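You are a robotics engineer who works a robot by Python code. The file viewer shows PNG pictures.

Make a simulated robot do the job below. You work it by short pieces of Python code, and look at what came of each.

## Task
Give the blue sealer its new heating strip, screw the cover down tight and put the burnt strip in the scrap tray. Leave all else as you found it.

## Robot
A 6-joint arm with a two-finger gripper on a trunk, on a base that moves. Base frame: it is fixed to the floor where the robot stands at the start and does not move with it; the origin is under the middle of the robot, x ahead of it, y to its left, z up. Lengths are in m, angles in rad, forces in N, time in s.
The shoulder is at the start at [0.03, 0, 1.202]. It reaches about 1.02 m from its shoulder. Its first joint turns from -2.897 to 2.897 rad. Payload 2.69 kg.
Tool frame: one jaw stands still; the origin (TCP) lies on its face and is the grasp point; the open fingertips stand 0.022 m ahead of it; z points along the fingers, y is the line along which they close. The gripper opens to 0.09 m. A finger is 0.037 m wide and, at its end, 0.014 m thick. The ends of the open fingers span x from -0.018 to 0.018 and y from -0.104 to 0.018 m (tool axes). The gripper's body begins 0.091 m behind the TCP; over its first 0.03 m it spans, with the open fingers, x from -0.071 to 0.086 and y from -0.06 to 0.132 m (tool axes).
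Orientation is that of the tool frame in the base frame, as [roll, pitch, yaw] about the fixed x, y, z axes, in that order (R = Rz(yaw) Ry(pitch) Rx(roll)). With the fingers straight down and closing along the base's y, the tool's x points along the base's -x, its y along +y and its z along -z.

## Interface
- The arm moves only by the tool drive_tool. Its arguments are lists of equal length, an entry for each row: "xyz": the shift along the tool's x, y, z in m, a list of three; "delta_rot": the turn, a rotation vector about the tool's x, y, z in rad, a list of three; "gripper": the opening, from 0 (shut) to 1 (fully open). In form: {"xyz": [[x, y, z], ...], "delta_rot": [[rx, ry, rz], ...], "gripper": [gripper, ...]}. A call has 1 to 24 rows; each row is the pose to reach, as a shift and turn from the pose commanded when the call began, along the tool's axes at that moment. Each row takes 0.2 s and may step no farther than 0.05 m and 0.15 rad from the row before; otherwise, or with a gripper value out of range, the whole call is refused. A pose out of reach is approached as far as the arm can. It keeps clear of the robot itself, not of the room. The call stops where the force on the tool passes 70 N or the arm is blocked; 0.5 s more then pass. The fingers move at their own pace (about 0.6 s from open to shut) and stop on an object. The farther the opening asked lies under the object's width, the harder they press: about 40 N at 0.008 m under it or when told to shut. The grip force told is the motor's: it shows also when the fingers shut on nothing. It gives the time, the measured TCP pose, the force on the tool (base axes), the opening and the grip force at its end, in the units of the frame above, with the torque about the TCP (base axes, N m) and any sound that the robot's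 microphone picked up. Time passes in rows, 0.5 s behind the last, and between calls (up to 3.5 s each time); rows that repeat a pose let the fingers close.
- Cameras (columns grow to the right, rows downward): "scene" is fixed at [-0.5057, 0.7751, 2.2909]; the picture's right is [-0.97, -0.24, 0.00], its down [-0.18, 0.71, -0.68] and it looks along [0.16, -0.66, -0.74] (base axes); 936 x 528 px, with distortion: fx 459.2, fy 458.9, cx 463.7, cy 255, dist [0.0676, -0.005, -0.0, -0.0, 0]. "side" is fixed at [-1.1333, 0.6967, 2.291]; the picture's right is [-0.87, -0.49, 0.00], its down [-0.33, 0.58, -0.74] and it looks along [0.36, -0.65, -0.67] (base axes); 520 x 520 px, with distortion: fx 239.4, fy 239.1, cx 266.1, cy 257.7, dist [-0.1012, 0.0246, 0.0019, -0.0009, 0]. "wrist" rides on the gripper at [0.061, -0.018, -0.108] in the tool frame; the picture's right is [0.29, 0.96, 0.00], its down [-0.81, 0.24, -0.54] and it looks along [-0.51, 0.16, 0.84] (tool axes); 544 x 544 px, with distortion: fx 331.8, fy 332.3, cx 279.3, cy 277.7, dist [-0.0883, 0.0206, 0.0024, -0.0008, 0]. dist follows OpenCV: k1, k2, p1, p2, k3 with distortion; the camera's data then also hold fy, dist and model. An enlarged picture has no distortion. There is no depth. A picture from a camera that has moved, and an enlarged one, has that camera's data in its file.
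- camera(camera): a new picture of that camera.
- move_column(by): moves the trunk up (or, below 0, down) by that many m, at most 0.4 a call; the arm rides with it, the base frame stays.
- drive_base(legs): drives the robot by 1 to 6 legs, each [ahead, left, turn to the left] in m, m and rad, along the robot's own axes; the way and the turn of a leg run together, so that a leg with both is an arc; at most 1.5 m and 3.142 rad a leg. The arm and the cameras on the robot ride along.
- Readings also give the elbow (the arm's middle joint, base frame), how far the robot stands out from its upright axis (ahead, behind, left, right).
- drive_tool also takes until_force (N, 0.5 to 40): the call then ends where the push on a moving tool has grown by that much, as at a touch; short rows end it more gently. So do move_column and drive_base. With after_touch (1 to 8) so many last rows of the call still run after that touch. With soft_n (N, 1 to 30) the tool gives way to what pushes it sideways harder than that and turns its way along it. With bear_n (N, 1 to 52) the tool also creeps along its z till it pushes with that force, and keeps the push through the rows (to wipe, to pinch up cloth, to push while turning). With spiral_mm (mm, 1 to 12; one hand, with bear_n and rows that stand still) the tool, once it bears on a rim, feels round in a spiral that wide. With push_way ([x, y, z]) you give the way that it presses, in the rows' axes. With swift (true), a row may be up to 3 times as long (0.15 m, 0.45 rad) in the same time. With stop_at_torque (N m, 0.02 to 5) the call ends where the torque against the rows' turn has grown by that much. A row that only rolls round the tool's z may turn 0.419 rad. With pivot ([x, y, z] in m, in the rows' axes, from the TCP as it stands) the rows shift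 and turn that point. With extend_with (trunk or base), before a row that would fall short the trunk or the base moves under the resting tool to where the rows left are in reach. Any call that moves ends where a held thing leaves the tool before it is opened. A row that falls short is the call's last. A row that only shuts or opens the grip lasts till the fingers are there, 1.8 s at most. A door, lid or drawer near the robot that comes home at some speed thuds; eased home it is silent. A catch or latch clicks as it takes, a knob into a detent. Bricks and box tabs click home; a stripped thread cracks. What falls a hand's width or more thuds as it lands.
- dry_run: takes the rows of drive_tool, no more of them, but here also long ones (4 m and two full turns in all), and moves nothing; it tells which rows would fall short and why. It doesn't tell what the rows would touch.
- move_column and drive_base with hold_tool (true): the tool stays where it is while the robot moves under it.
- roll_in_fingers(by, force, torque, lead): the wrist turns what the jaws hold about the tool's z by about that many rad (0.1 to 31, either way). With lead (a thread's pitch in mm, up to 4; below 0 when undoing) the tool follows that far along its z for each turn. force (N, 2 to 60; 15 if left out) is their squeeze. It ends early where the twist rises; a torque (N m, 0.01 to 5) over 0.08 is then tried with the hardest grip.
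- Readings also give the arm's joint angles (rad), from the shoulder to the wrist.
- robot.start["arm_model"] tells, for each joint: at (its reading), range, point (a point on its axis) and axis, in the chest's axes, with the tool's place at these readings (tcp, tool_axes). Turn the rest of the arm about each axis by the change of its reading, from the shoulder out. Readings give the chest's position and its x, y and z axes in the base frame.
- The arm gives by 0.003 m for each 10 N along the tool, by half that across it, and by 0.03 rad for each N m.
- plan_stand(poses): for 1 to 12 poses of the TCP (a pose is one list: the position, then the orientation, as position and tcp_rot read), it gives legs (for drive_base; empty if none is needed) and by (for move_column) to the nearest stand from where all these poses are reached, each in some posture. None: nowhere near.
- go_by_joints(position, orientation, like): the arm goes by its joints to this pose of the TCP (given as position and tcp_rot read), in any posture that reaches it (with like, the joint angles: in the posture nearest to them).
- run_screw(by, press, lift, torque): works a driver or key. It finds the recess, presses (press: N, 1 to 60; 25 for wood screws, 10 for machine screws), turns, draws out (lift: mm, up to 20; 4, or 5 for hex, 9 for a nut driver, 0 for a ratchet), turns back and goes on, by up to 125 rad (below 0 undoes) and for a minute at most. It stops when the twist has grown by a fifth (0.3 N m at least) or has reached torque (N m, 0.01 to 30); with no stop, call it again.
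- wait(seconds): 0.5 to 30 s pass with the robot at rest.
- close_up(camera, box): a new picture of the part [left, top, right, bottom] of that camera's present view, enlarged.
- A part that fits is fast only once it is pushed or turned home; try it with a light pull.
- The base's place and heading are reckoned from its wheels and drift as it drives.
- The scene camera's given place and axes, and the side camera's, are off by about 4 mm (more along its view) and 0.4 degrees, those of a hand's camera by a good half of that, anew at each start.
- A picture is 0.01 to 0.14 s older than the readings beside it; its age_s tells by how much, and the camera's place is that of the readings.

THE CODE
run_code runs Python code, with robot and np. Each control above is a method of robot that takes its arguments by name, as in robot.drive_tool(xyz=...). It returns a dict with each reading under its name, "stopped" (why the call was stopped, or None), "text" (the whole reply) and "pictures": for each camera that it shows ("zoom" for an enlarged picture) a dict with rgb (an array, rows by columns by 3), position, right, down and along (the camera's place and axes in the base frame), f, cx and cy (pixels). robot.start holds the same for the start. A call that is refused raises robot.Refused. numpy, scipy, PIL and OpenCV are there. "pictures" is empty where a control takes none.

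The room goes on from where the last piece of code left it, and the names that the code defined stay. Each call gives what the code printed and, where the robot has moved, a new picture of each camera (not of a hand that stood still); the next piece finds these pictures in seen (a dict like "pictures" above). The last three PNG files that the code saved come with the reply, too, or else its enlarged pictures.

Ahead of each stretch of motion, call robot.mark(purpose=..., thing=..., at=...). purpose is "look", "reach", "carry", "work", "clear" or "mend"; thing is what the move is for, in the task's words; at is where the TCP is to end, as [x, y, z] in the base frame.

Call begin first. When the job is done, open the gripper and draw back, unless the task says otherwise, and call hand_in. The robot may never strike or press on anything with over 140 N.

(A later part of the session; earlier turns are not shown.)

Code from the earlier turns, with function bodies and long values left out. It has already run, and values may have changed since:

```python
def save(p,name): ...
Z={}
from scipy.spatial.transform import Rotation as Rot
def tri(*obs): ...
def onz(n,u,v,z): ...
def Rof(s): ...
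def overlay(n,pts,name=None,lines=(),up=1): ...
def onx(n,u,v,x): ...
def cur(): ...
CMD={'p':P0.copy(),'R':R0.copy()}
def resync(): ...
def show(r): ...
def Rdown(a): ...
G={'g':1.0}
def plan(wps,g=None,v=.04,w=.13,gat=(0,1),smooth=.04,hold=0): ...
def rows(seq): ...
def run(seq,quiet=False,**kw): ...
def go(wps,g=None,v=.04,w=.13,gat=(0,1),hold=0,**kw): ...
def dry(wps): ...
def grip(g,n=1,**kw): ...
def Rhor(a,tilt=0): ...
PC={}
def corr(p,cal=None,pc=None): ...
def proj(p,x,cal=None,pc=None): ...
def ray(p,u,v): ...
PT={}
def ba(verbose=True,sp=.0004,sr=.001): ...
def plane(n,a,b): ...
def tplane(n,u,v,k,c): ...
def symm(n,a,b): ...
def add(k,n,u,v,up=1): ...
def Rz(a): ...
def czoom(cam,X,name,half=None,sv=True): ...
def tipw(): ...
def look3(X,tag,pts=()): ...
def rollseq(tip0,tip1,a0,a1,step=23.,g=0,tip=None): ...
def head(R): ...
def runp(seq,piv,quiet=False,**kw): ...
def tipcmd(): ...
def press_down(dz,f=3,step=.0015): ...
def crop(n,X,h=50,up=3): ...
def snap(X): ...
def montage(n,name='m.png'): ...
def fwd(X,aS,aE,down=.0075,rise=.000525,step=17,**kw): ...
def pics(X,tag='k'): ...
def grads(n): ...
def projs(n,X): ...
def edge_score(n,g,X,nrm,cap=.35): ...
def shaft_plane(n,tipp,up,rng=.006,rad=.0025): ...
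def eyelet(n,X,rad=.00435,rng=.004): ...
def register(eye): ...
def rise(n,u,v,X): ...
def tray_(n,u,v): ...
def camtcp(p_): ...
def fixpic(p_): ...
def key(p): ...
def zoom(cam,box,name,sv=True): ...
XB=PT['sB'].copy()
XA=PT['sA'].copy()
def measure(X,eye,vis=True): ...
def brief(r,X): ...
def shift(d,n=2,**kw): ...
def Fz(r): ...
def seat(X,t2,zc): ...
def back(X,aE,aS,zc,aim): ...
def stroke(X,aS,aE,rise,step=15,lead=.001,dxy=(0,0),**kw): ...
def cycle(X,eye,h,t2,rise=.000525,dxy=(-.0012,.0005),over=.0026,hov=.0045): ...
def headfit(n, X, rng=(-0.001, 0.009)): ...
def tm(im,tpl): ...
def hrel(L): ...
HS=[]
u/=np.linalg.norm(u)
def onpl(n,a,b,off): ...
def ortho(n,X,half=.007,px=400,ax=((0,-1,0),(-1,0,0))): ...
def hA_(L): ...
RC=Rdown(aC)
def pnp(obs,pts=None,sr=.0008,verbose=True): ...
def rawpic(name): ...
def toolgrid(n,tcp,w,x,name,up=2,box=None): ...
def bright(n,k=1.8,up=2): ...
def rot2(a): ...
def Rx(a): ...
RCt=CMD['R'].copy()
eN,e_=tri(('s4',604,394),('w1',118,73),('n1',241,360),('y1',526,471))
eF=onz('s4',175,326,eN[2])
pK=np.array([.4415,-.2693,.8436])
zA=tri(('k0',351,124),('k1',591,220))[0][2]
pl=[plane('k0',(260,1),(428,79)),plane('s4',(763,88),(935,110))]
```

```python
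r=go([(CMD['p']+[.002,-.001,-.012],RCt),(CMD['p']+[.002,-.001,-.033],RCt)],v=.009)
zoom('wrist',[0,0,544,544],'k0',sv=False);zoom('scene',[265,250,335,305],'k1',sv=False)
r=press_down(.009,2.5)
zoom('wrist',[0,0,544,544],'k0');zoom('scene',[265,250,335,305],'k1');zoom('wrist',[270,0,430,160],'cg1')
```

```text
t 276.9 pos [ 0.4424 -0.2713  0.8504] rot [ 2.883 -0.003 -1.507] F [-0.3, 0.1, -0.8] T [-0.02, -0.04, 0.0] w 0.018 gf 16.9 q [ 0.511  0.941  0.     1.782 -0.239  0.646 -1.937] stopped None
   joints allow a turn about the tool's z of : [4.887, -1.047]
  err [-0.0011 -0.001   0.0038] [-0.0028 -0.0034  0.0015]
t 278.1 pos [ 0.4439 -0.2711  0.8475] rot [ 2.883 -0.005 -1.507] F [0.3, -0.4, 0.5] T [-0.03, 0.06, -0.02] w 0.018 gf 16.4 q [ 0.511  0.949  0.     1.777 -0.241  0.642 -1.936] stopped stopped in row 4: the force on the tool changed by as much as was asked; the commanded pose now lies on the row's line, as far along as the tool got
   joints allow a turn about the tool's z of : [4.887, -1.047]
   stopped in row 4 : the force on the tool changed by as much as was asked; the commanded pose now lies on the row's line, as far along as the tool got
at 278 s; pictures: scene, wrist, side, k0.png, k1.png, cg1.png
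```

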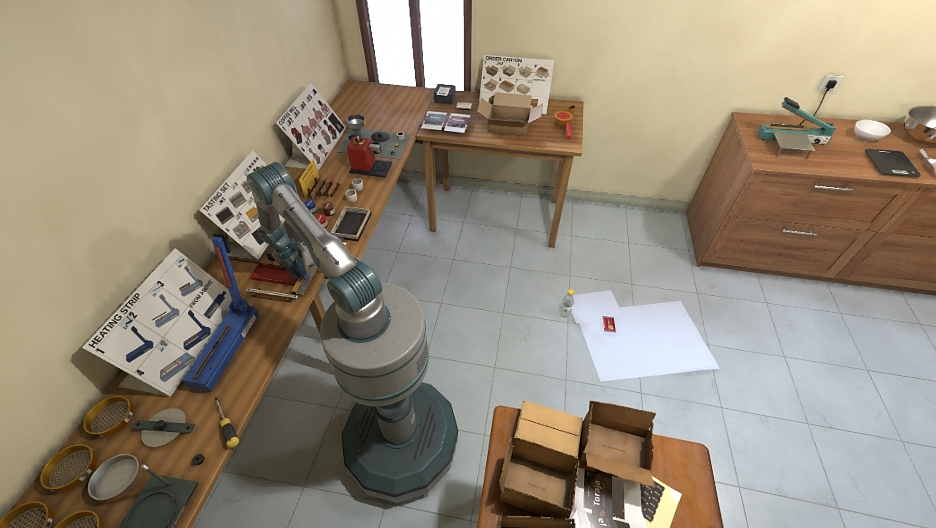

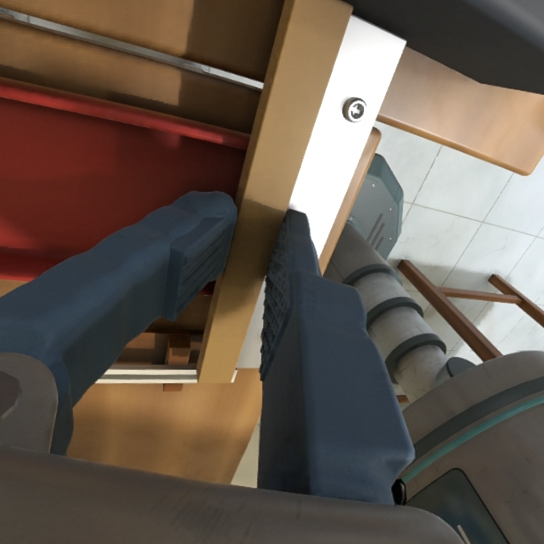

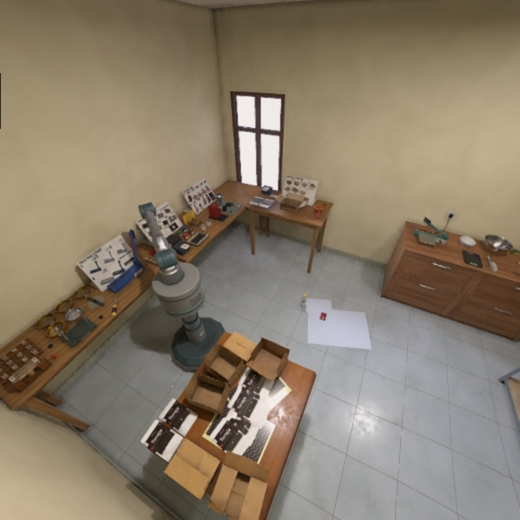

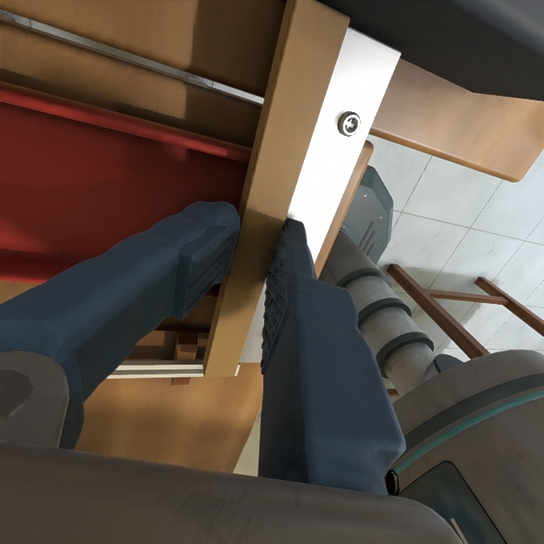

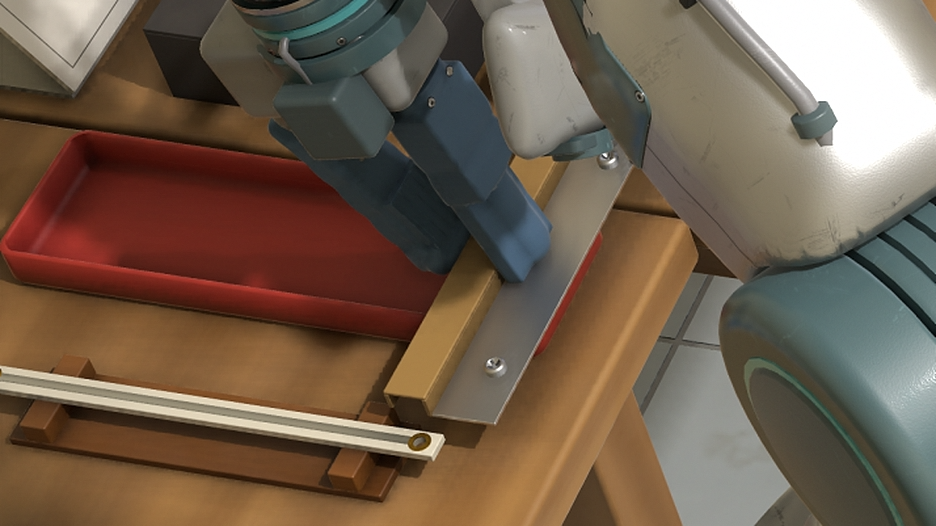

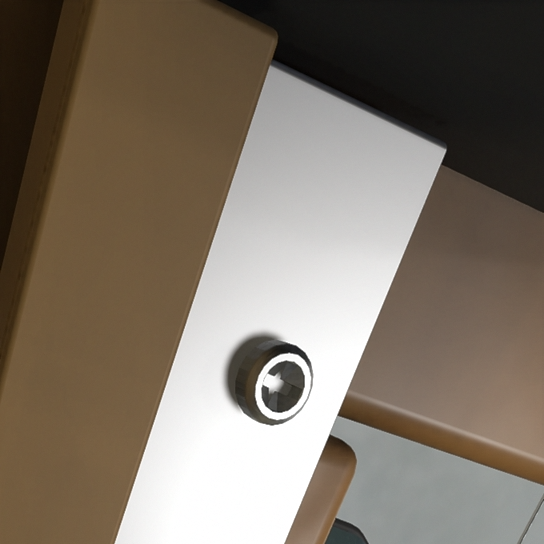

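```python
x,e_=tri(('cg1',284,387),('k1',607,158));print(x,e_,Z['cg1']['tcp'][0]);zA=x[2]
print('screwB',onz('k1',494,365,zA),'c2',onz('k1',496,424,zA-.004),'hBf',onz('k1',427,401,zA+.0065),'hBb',onz('k1',384,393,zA+.0065))
print('eye',onz('k1',420,442,.821))
pl=[plane('k0',(0,80),(251,149)),plane('s4',(275,82),(770,155))]
for x in (.44,.55):
    A=np.array([[n[1],n[2]] for n,c in pl]);b=np.array([c-n[0]*x for n,c in pl]);print('far rim',x,np.linalg.solve(A,b))
czoom('scene',[.43,-.2,.82],'k3');save(dict(rgb=bright('k3',1.3,2)[250:850,600:1400]),'k3.png');zoom('wrist',[160,300,270,410],'k4')
```

```text
[ 0.4254 -0.3314  0.8277] [0.0003, 0.0003] [ 0.4434 -0.2704  0.8475]
screwB [ 0.4184 -0.2117  0.8277] c2 [ 0.405  -0.1855  0.8237] hBf [ 0.4325 -0.1828  0.8342] hBb [ 0.4522 -0.1823  0.8342]
eye [ 0.4332 -0.1708  0.821 ]
far rim 0.44 [-0.3102  0.8191]
far rim 0.55 [-0.304   0.8186]
at 278 s; pictures: k3.png, k4.png
```

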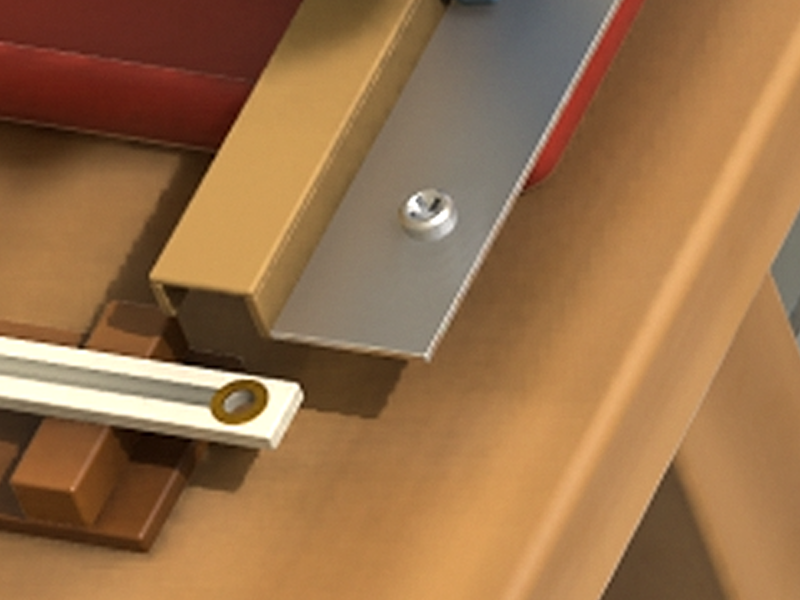

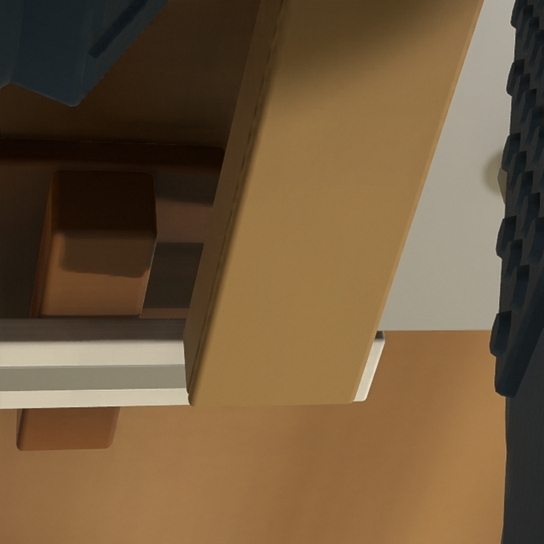

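```python
PARK=dict(cmd=CMD['p'].copy(),tcp=Z['cg1']['tcp'])
robot.mark(purpose='clear',thing='cover',at=[.44,-.27,.9])
p0=CMD['p'].copy();d=.002*RC[:,1]
r=run([(p0,RCt,.205),(p0,RCt,.245),(p0,RCt,.285),(p0+d+[0,0,.002],RCt,.285),(p0+d+[0,0,.006],RCt,.285)])
zoom('scene',[265,250,335,305],'k1');zoom('wrist',[270,0,430,160],'cg1')
zoom('scene',[185,310,245,385],'k2')
```

```text
t 279.6 pos [ 0.4422 -0.2713  0.8519] rot [ 2.886 -0.004 -1.506] F [-0.3, -0.5, 0.4] T [-0.02, -0.01, -0.02] w 0.0259 gf 0.2 q [ 0.515  0.935  0.     1.785 -0.237  0.646 -1.943] stopped None
   joints allow a turn about the tool's z of : [4.887, -1.047]
  err [ 0.0007 -0.0009  0.0023] [-0.0036 -0.0064  0.0025]
at 280 s; pictures: scene, wrist, side, k1.png, cg1.png, k2.png
```

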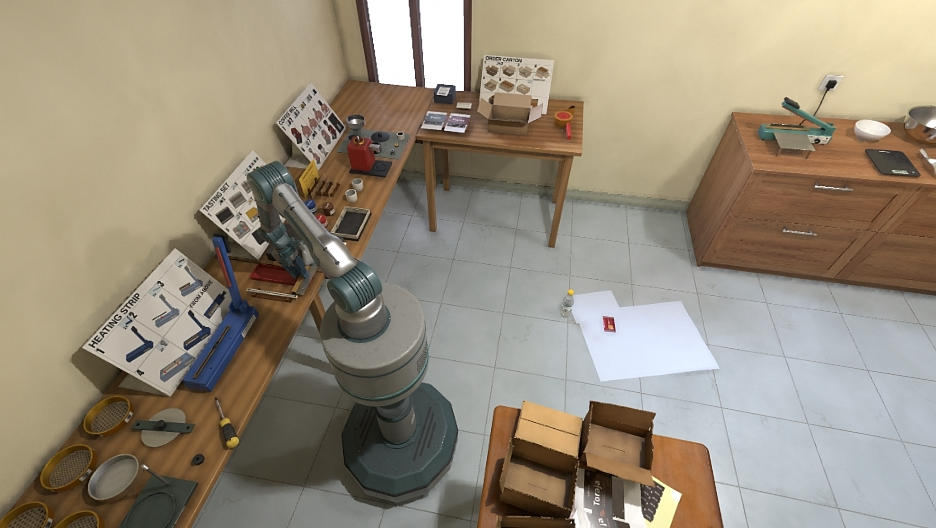

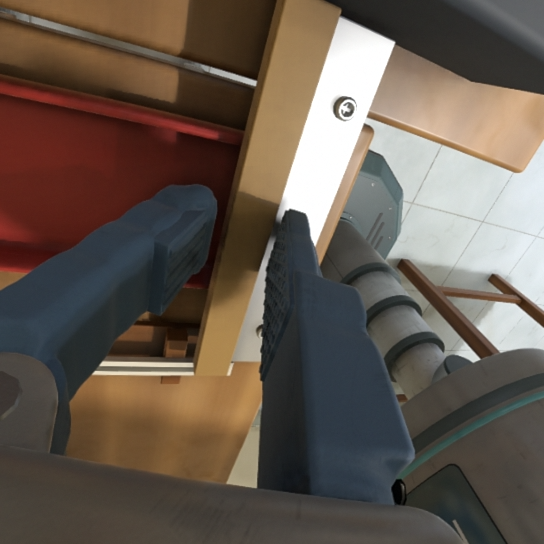

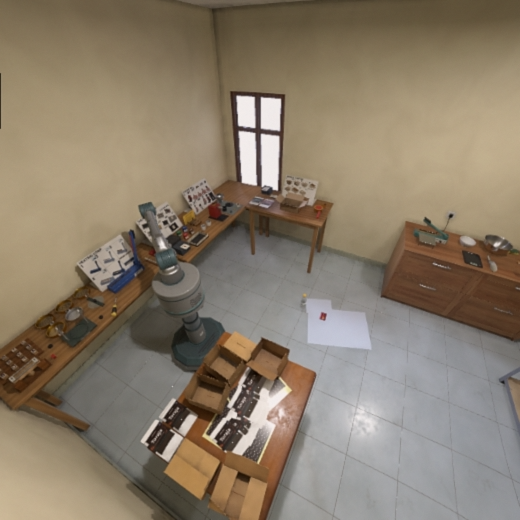

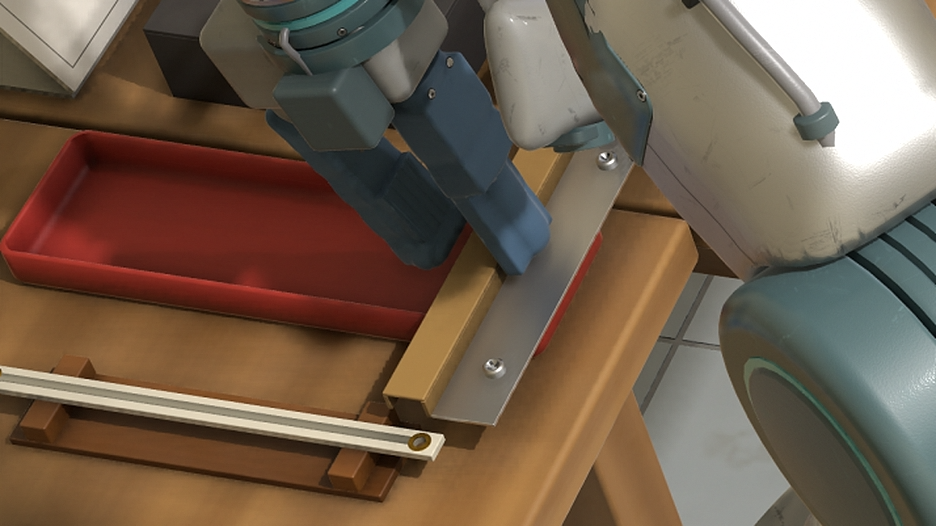

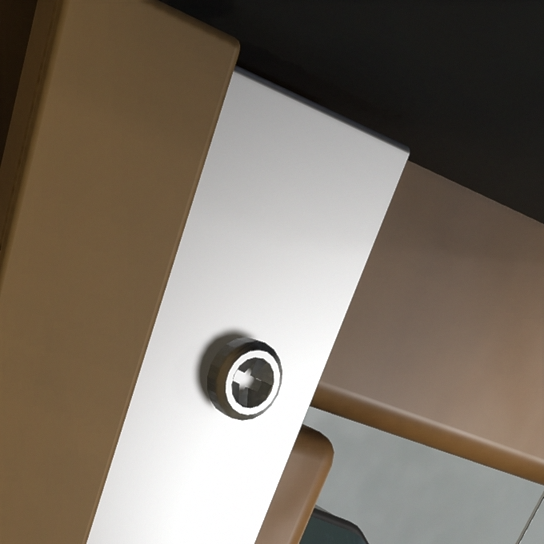

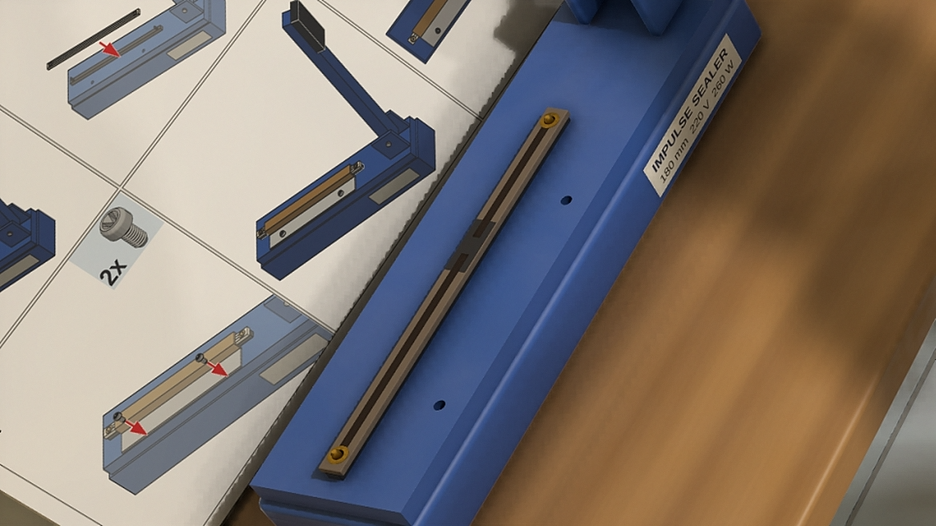

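```python
a,b=onz('t1a',75,216,.8686),onz('t1a',57,295,.8686);print('W',np.linalg.norm(a-b),'end beyond eye',-((a+b)/2-PT['pA'])@u)
a,b=onz('t2b',123,254,.8686),onz('t2b',178,332,.8686);print('W',np.linalg.norm(a-b),((a+b)/2-PT['pB'])@u)
DZ=.8583;print('holes',onz('k2',566,200,DZ)-XA,onz('k2',439,405,DZ)-XB)
PT['oA']=np.r_[XA[:2],DZ];PT['oB']=np.r_[XB[:2],DZ]
RS=RC@Rx(-26);smid=(PT['pA']+PT['pB'])/2;smid[2]=.8687
pS=smid+.006*RC[:,1]-RS@np.array([0,0,.0113]);print(pS)
robot.mark(purpose='reach',thing='burnt strip',at=pS.tolist())
r=go([(CMD['p']+[-.004,0,.025],RCt),((.41,-.19,.90),RCt),((.41,.03,.915),RCt),((.48,.125,.92),RC@Rx(-21)),(pS+[-.005,0,.035],RS),(pS+[0,0,.016],RS)],g=.138,gat=(.3,1),v=.036)
zoom('wrist',[0,0,544,544],'b0');zoom('wrist',[170,130,330,290],'b1');czoom('scene',smid,'b2',half=30)
```

```text
W 0.011461264868164331 end beyond eye 0.007625037744394222
W 0.012135207786513277 0.007606639663807079
holes [ 0.0004 -0.0001 -0.006 ] [ 0.0006 -0.0002 -0.0063]
[0.5615 0.142  0.8789]
t 284.1 pos [0.5604 0.1409 0.8993] rot [ 2.694 -0.002 -1.507] F [-0.1, 0.3, -0.1] T [0.02, -0.01, 0.01] w 0.0121 gf 0.0 q [-0.23   1.042  0.     1.379  0.075  1.159 -1.45 ] stopped None
   joints allow a turn about the tool's z of : [4.363, -1.571]
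  err [-0.0011 -0.0011  0.0044] [-0.0016 -0.0063  0.0015]
at 284 s; pictures: scene, wrist, side, b0.png, b1.png, b2.png
```

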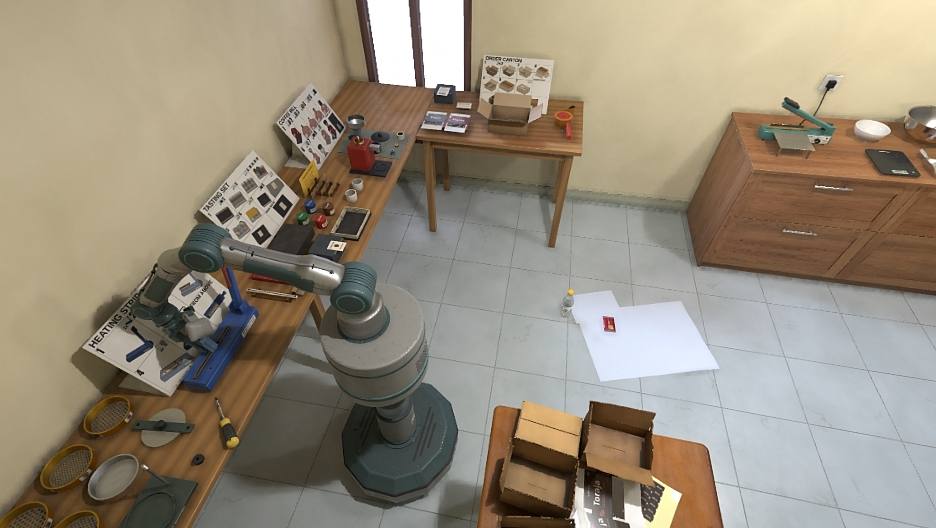

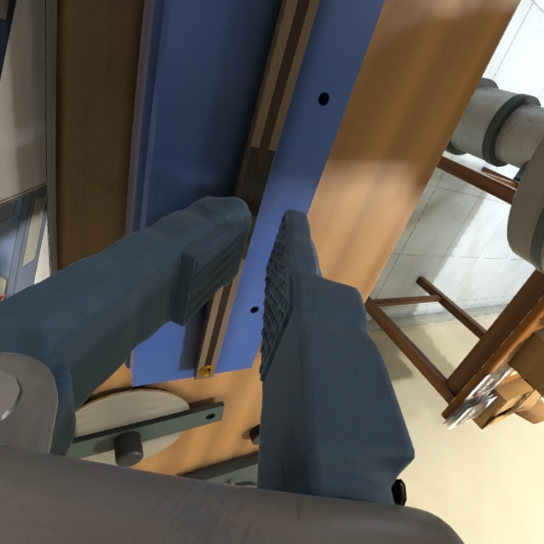

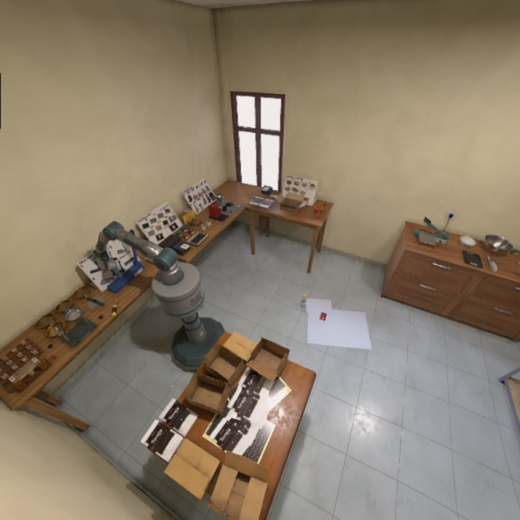

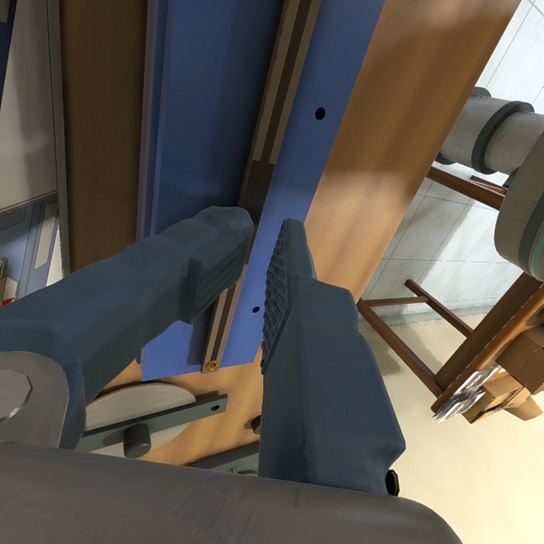

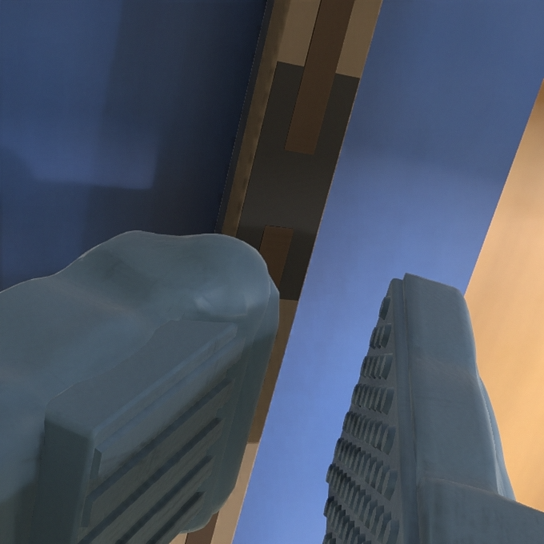

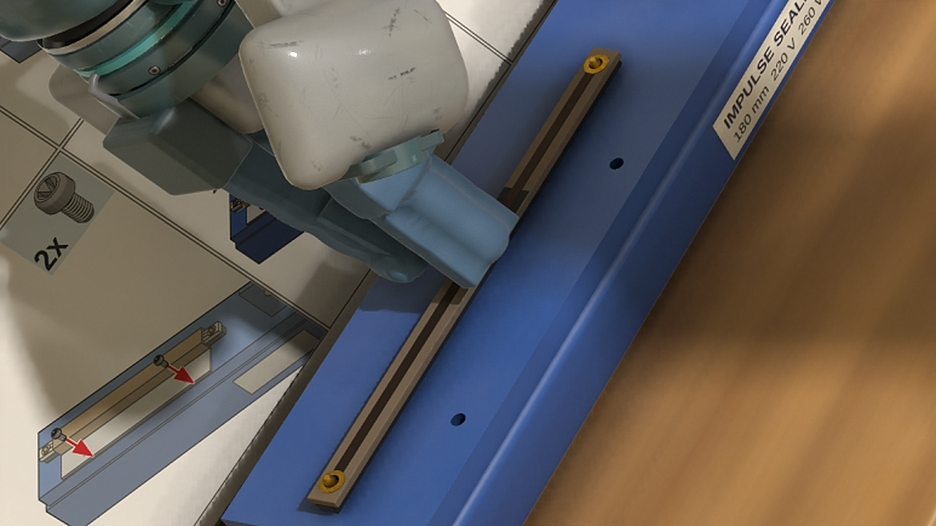

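```python
def circ(k,X,rads,cam='wrist',rng=.004):
    n='z'+k+cam[:2];czoom(cam,X,n,sv=False)
    if cam=='wrist':PC.pop(key(Z[n]),None)
    best=max(((eyelet(n,X,r_,rng),r_) for r_ in rads),key=lambda t:t[0][1]);(d,s),r_=best;return n,proj(n,X+d),s,r_
RAD={'oA':(.002,.0022,.0024),'oB':(.002,.0022,.0024),'pA':(.00475,),'pB':(.00475,)}
def autopose(keys,verbose=True):
    ob=[]
    for k in keys:
        n,uv,s,r_=circ(k,PT[k],RAD[k])
        if verbose:print('  ',k,round(s,2),r_)
        if s>.55: ob.append((k,n,*uv))
    return pnp(ob)
p,R=autopose(['oA','oB','pB'])
Cn=smid+.006*RC[:,1]
def rep(p,R,Cn=Cn,Rc=RC,zc=.0113):
    d=Rc.T@(Cn-(p+R@np.array([0,0,zc])));print('to go (along, to fixed side, down)',(d*1000).round(1),'rot',np.degrees(Rot.from_matrix(Rc.T@R).as_euler('xyz')).round(2));return d
d=rep(p,R)
print('edge',[((onz('b1',*q,.8687)-Cn)@RC[:,1]*1000).round(2) for q in [(382,0),(233,543),(359,78),(279,63)]])
```

```text
oA 0.55 0.0024
   oB 0.71 0.0024
   pB 0.83 0.00475
pnp [ 0.6  0.  -0.1 -1.3  0.1 -1.7] res [ 1.1  0.1 -1.4  0.9  0.  -1. ]
to go (along, to fixed side, down) [-0.6 -0.4 20.2] rot [-25.59   0.23   0.01]
edge [np.float64(-0.09), np.float64(0.04), np.float64(-0.29), np.float64(-11.08)]
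at 284 s; pictures: 638_zoom.png, 640_zoom.png, 642_zoom.png
```

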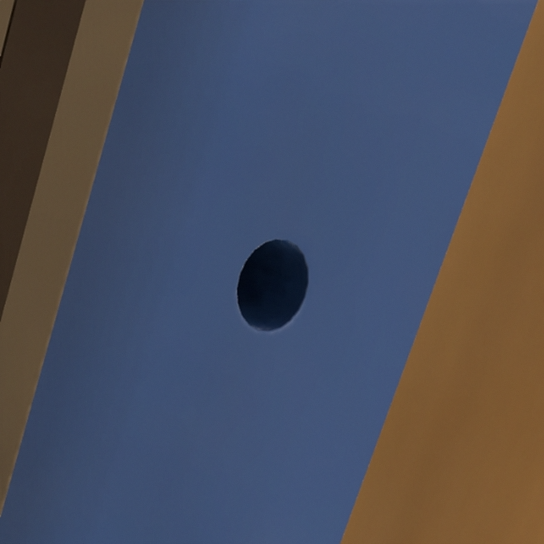

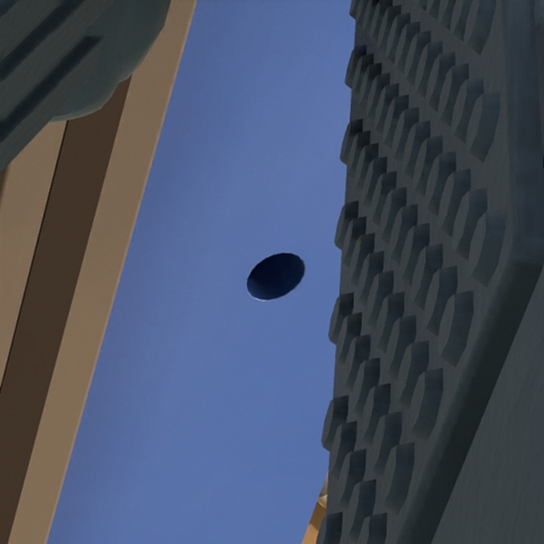

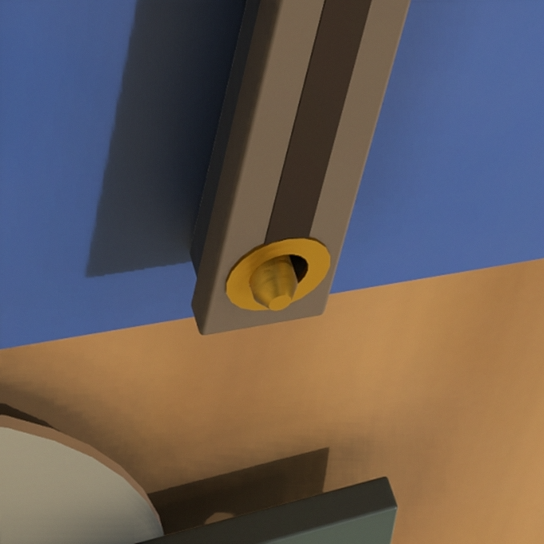

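```python
RAD['oA']=RAD['oB']=(.0025,.0026)
r=shift(RC@np.array([0,-.0003,.0155]),n=3)
p,R=autopose(['oA','oB','pB'],False);d=rep(p,R)
p0=CMD['p'].copy();dd=RC@np.array([0,d[1]+.0001,0]);dz=d[2]-.0003
r=run([(p0+dd+[0,0,-dz*s],RS,G['g']) for s in (.2,.5,.75,1)],until_force=3)
p,R=autopose(['oA','oB','pB'],False);d=rep(p,R)
zoom('wrist',[170,130,330,290],'b1');czoom('scene',smid,'b2');czoom('side',smid,'b3')
```

```text
pnp [ 0.3 -0.7 -0.1 -0.4  0.1 -0.6] res [ 0.3  0.1 -0.4 -0.2]
to go (along, to fixed side, down) [-0.2 -0.   4.1] rot [-25.7    0.23  -0.06]
clock: 286.7
position: [0.5643, 0.142, 0.8808]
tcp_rot: [2.697, -0.002, -1.506]
ft_force: [-0.7, -1.2, 1.2]
torque: [0.0, -0.02, -0.01]
gripper_width: 0.0114
grip_force: 0.1
joint angles: [-0.23, 1.08, 0.0, 1.358, 0.077, 1.141, -1.452]
elbow: [0.3976, 0.0863, 1.3587]
joints allow a turn about the tool's z of: [4.363, -1.571]
trunk travel left (down, up): [-0.27, 0.27]
robot x, y, heading: [-0.0035
t 286.7 pos [0.5643 0.142  0.8808] rot [ 2.697 -0.002 -1.506] F [-0.7, -1.2, 1.2] T [0.0, -0.02, -0.01] w 0.0114 gf 0.1 q [-0.23   1.08   0.     1.358  0.077  1.141 -1.452] stopped stopped in row 4: the force on the tool changed by as much as was asked; the commanded pose now lies on the row's line, as far along as the tool got
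   joints allow a turn about the tool's z of : [4.363, -1.571]
   stopped in row 4 : the force on the tool changed by as much as was asked; the commanded pose now lies on the row's line, as far along as the tool got
  err [0. 0. 0.] [0. 0. 0.]
pnp [-0.5 -0.4 -0.6  0.7 -0.1  1. ] res [-0.4 -0.2  0.6  0.3]
to go (along, to fixed side, down) [-0.2  1.2  1.1] rot [-25.53   0.06  -0.15]
at 287 s; pictures: scene, wrist, side, b1.png, b2.png, b3.png
```

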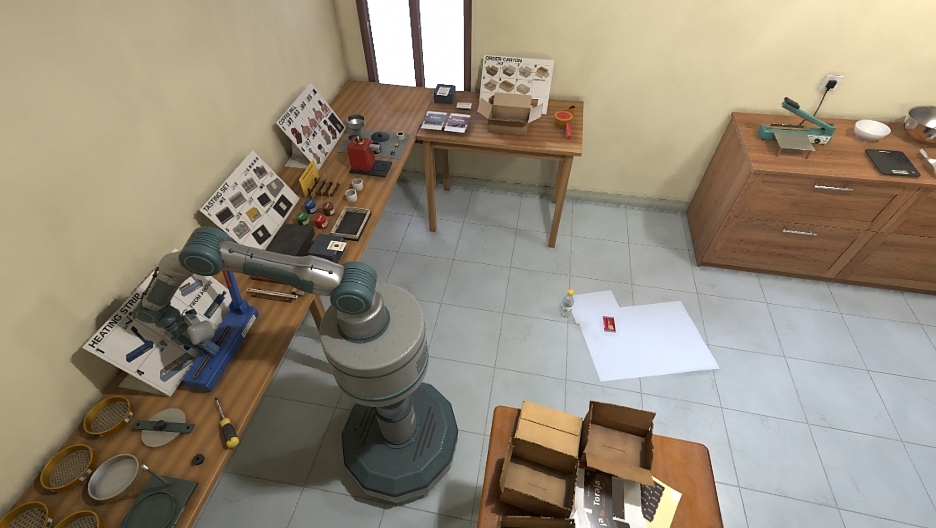

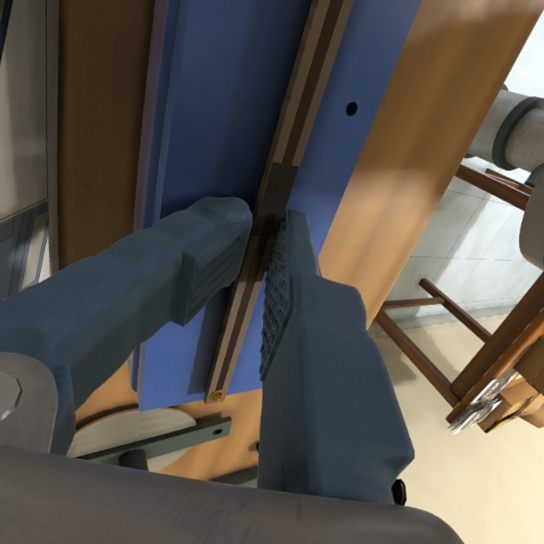

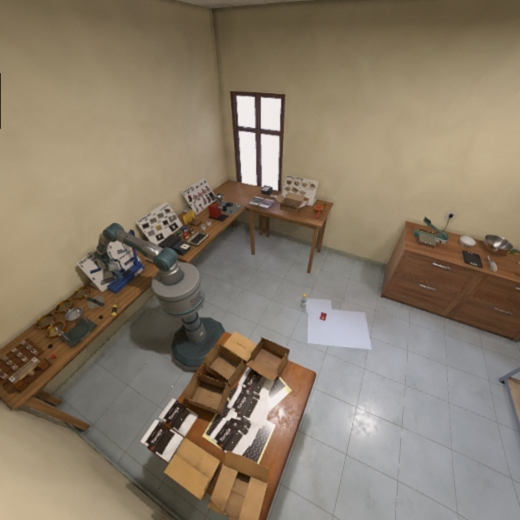

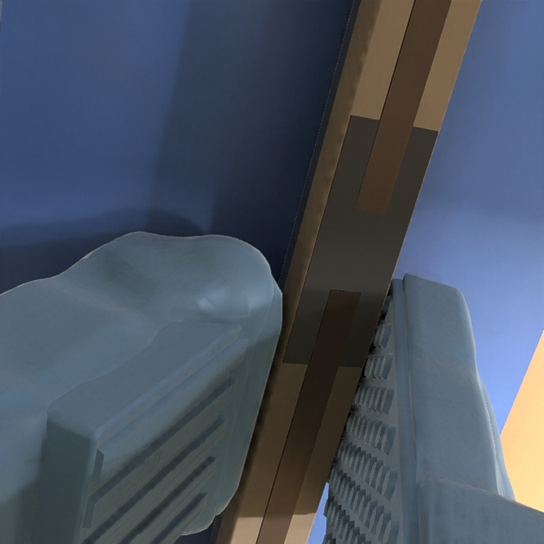

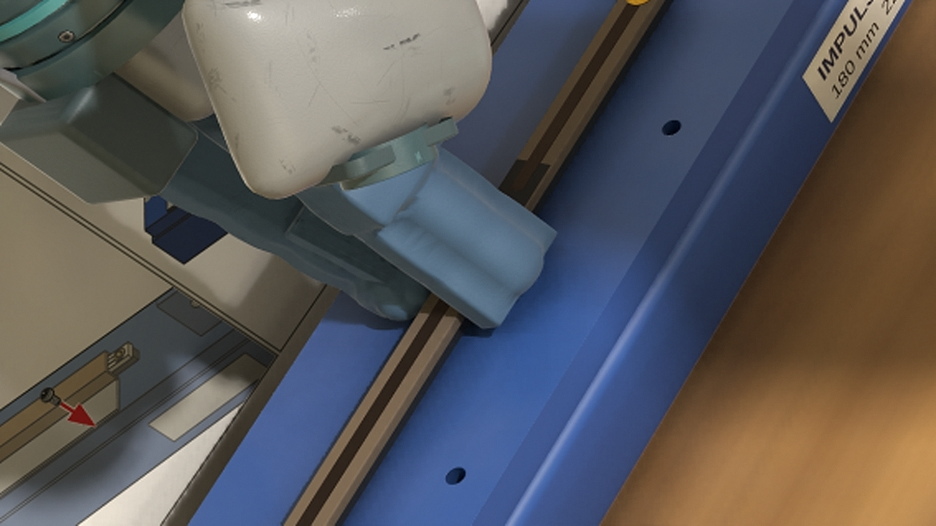

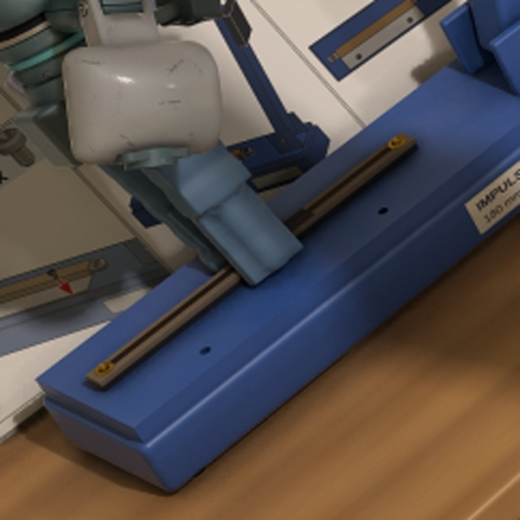

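```python
CMD['R']=RS.copy();p0=CMD['p']+RC@np.array([0,.0009,.0008])
r=run([(p0,RS,G['g']),(p0,RS,.055),(p0,RS,.055)])
p,R=autopose(['oA','oB','pB'],False);d=rep(p,R);zoom('wrist',[170,130,330,290],'b1');STR0=dict(tcp=(p,R))
if r['grip_force']>8 and r['gripper_width']>.008:
    robot.mark(purpose='carry',thing='burnt strip',at=[.55,-.265,.823])
    r=run([(p0+[0,0,z],RS,.055) for z in (.001,.003,.005,.007,.010,.014)],until_force=6)
zoom('wrist',[170,130,330,290],'b1b');czoom('scene',smid,'b2',half=30)
```

```text
t 287.5 pos [0.5624 0.1421 0.8795] rot [ 2.698 -0.003 -1.506] F [2.4, -1.4, 1.1] T [0.01, -0.05, 0.01] w 0.009 gf 25.4 q [-0.23   1.077  0.     1.367  0.077  1.134 -1.452] stopped None
   mean force : [2.87, -0.86, -0.29]
   joints allow a turn about the tool's z of : [4.363, -1.571]
  err [-0.001   0.0002 -0.0005] [-0.0023 -0.0104  0.0025]
pnp [ 0.1 -1.2 -0.7 -1.   0.2 -1.3] res [ 0.6  0.3 -0.8 -0.4]
to go (along, to fixed side, down) [-0.7  1.3  0.8] rot [-25.45   0.19  -0.02]
t 289.4 pos [0.5603 0.1416 0.8938] rot [ 2.696 -0.001 -1.507] F [0.5, 0.5, -0.4] T [0.01, 0.03, -0.02] w 0.009 gf 24.9 q [-0.23   1.051  0.     1.377  0.077  1.15  -1.45 ] stopped None
   joints allow a turn about the tool's z of : [4.363, -1.571]
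  err [-0.0031 -0.0003 -0.0002] [-0.0005 -0.0082  0.0015]
at 289 s; pictures: scene, wrist, side, b1.png, b1b.png, b2.png
```

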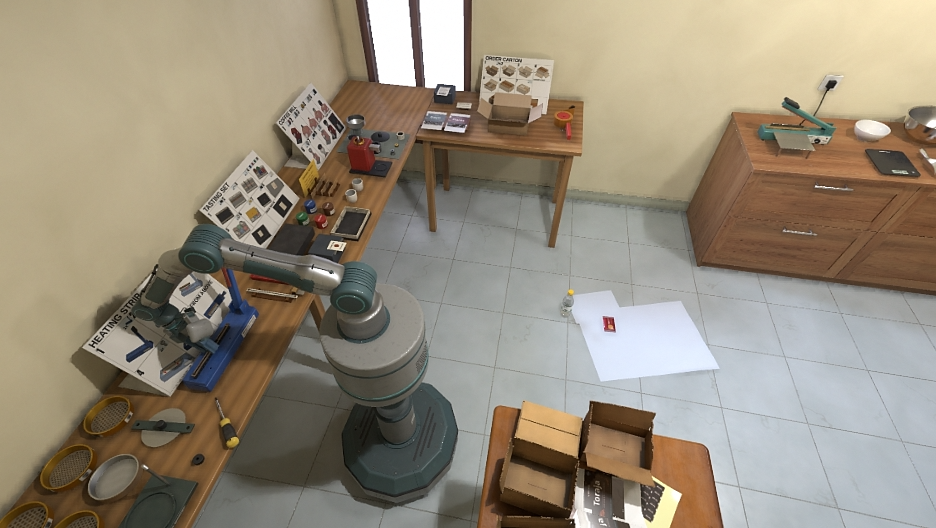

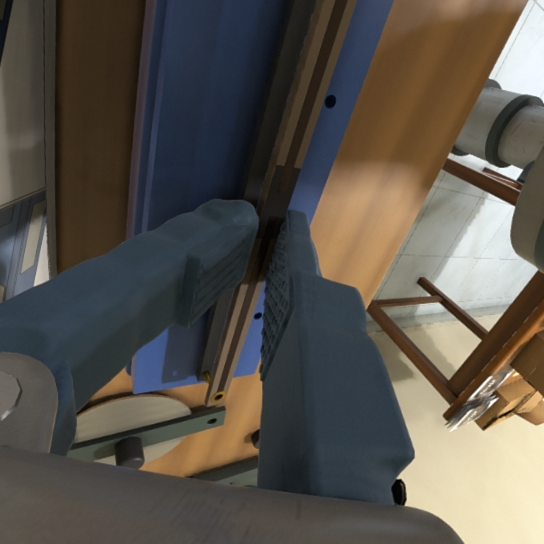

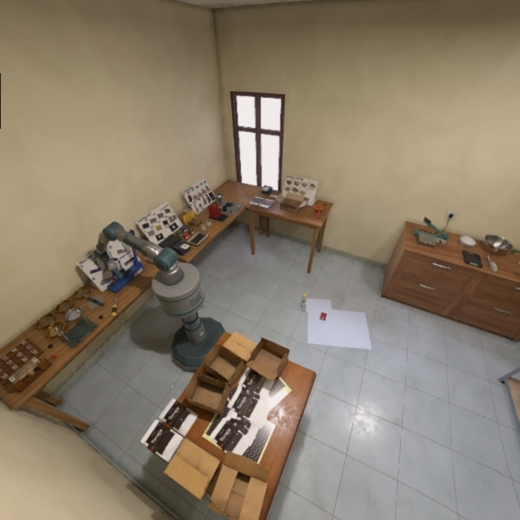

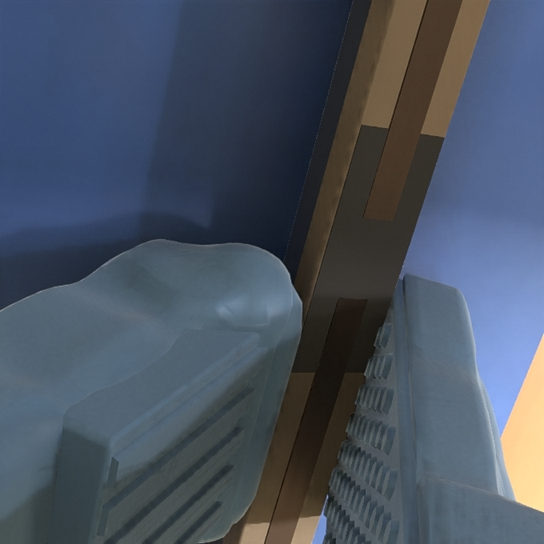

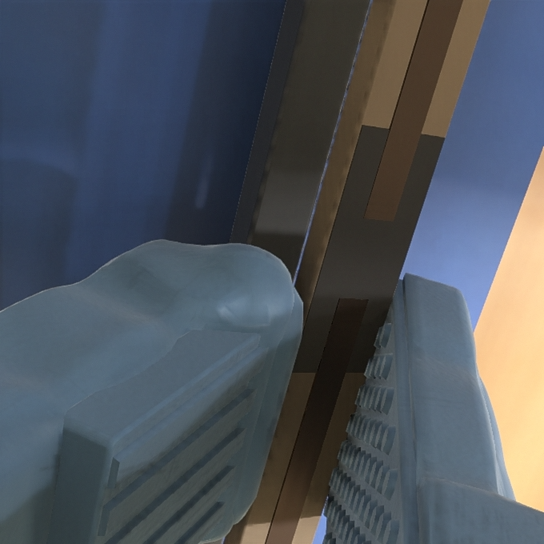

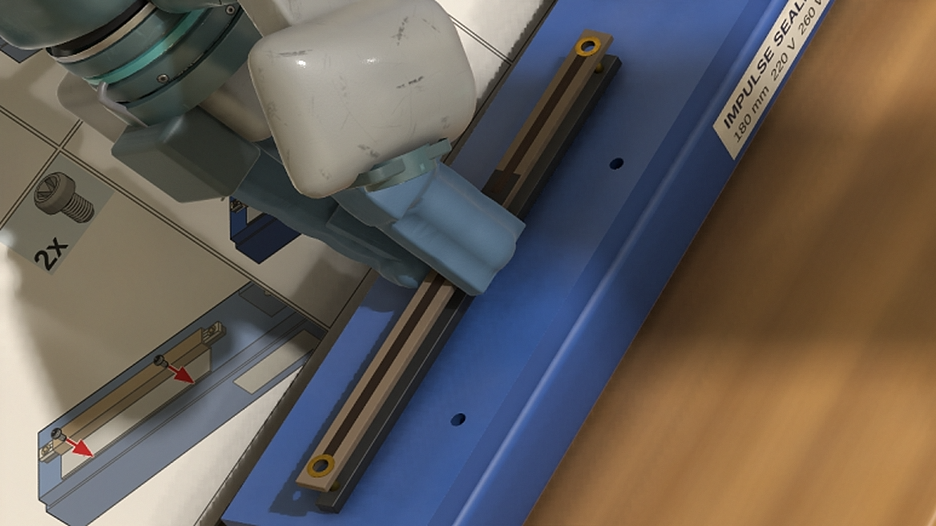

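```python
CMD['p']=CMD['p']+[-.002,0,0]
HAND=[(q,.012) for q in HS]+[((0,0,-.11),.045),((0,0,-.15),.045),((0,0,-.19),.048),((0,0,-.238),.058),((0,-.045,-.10),.038),((.068,-.018,-.118),.026),((0,-.05,-.06),.022),((0,-.035,-.03),.018),((0,.012,-.06),.024),((-.03,.115,-.125),.035)]
def seg(P,a,b):
    a,b=np.array(a),np.array(b);t=np.clip((P-a)@(b-a)/((b-a)@(b-a)),0,1);return np.linalg.norm(P-a-t[:,None]*(b-a),axis=1)
def boxd(P,lo,hi): return np.linalg.norm(np.maximum(np.maximum(np.array(lo)-P,P-np.array(hi)),0),axis=1)
def elbow(w):
    s=np.array([.03,0,1.202]);d=w-s;L=np.linalg.norm(d);a=(.408**2-.376**2+L*L)/(2*L);n=np.array([0,0,1.])-d*d[2]/L**2;n/=np.linalg.norm(n);return s+d/L*a+n*np.sqrt(max(.408**2-a*a,0))
def clear(seq,held=()):
    out={}
    for i,(p,R,g) in enumerate(seq):
        w=p-.238*R[:,2];el=elbow(w)
        L=[(p+R@np.array(q),r_) for q,r_ in HAND+list(held)]+[(w+(el-w)*t,.05) for t in np.linspace(0,1,12)]
        P=np.array([a for a,_ in L]);rr=np.array([b for _,b in L])
        D=dict(lever=np.minimum(seg(P,(.574,-.044,.887),(.578,-.112,1.175))-.022,seg(P,(.578,-.11,1.10),(.579,-.128,1.175))-.025),hinge=boxd(P,(.545,-.064,.8),(.603,-.024,.906)),sealer=boxd(P,(.51,-.075,.8),(.62,.26,.8585)),grey=boxd(P,(.35,-.485,.8),(.472,-.361,.876)),black=boxd(P,(.52,-.54,.8),(.67,-.338,.86)),cover=boxd(P,(.40,-.36,.82),(.458,-.18,.835)),
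          card=np.where(P[:,1]>-.14,(.635+.06*(.3-P[:,1])+.6*(P[:,2]-.8)-P[:,0])*.857,1),card2=np.where(P[:,1]<-.3,(.69+.6*(P[:,2]-.8)-P[:,0])*.857,1))
        for k,v in D.items():
            j=(v-rr).argmin();m=(v-rr)[j]
            if k not in out or m<out[k][0]: out[k]=(round(float(m),3),i,int(j))
    print(out)
STRIP=[((x,-.0063,.0105),.007) for x in np.linspace(-.10,.10,11)]
def Ry(a): return Rot.from_rotvec([0,np.radians(a),0]).as_matrix()
RT0=Rdown(183.35);tax=-RT0[:,0];tc=np.array([.545,-.267,0])
def traypose(along,ztop,pitch,lean=17,side=.011):
    R=RT0@Ry(-pitch)@Rx(-lean);c=tc+along*tax+side*RT0[:,1]+[0,0,ztop];return c-R@np.array([0,0,.0113]),R
print(traypose(0,.8,4)[1][:,0])
wps=[(CMD['p']+[-.015,0,.02],RS),((.43,.10,.92),RC@Rx(-19)),((.40,0,.92),RC@Rx(-17)),((.405,-.14,.92),Rdown(-100)@Rx(-17)),((.46,-.245,.91),Rdown(-150)@Rx(-17)),traypose(.018,.868,3),traypose(.025,.842,4)]
seq=plan(wps,v=.034,w=.13);clear(seq,STRIP);print(len(seq))
```

```text
[-0.9959 -0.0583 -0.0698]
{'lever': (0.023, 11, 10), 'hinge': (0.052, 1, 27), 'sealer': (0.029, 0, 17), 'grey': (0.062, 18, 27), 'black': (0.016, 23, 13), 'cover': (0.005, 23, 27), 'card': (0.063, 0, 11), 'card2': (0.121, 23, 14)}
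24
at 289 s; pictures: none, as the robot has not moved
```

```python
prof=np.array([tplane('f4',*q,0,.0175)[1:] for q in [(290,68),(245,98),(215,105),(140,153),(60,183),(0,215)]]+[tplane('cg0',*q,0,.0175)[1:] for q in [(75,275),(0,317)]]);print(prof)
p,R=Z['v1']['tcp']
print([R.T@(tri(('h1',*a),('h2',*b))[0]-p) for a,b in [((562,112),(342,135)),((596,160),(376,178))]])
print(onz('s4',603,25,.858),onz('s4',603,25,.85),onz('s4',627,87,.8))
for lean in (8,12,17):
    t=np.radians(lean);s_=-prof[:,0]*np.cos(t)+(.0113-prof[:,1])*np.sin(t);h_=(.0113-prof[:,1])*np.cos(t)+prof[:,0]*np.sin(t);print(lean,np.c_[-.2556-s_,.8145+h_].round(3).tolist())
```

```text
[[-0.0353 -0.001 ]
 [-0.0374 -0.0119]
 [-0.0395 -0.0153]
 [-0.0421 -0.0288]
 [-0.0455 -0.037 ]
 [-0.0472 -0.0435]
 [-0.0492 -0.0559]
 [-0.053  -0.0717]]
[array([ 0.0284, -0.0527, -0.1579]), array([ 0.0245, -0.0578, -0.1033])]
[ 0.5105 -0.334   0.858 ] [ 0.5162 -0.3402  0.85  ] [ 0.5224 -0.3466  0.8   ]
8 [[-0.292, 0.822], [-0.296, 0.832], [-0.298, 0.835], [-0.303, 0.848], [-0.307, 0.856], [-0.31, 0.862], [-0.314, 0.874], [-0.32, 0.889]]
12 [[-0.293, 0.819], [-0.297, 0.829], [-0.3, 0.832], [-0.305, 0.845], [-0.31, 0.852], [-0.313, 0.858], [-0.318, 0.87], [-0.325, 0.885]]
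17 [[-0.293, 0.816], [-0.298, 0.826], [-0.301, 0.828], [-0.308, 0.841], [-0.313, 0.847], [-0.317, 0.853], [-0.322, 0.864], [-0.331, 0.878]]
at 289 s; pictures: none, as the robot has not moved
```

```python
HAND[13]=((0,-.035,-.06),.018);HAND[14]=((0,-.028,-.03),.016)
r=run(seq)
zoom('wrist',[0,0,544,544],'k0');zoom('scene',[240,240,330,310],'k1')
```

```text
t 295.3 pos [ 0.5676 -0.2589  0.8529] rot [ 2.849  0.074 -3.085] F [-0.2, -0.2, -0.1] T [-0.02, -0.07, 0.01] w 0.009 gf 24.8 q [ 0.559  1.049  0.     1.492  0.415  0.756 -0.953] stopped None
   joints allow a turn about the tool's z of : [3.84, -1.92]
  err [-0.0012 -0.001   0.0001] [-0.0039 -0.0044 -0.0022]
at 295 s; pictures: scene, wrist, side, k0.png, k1.png
```

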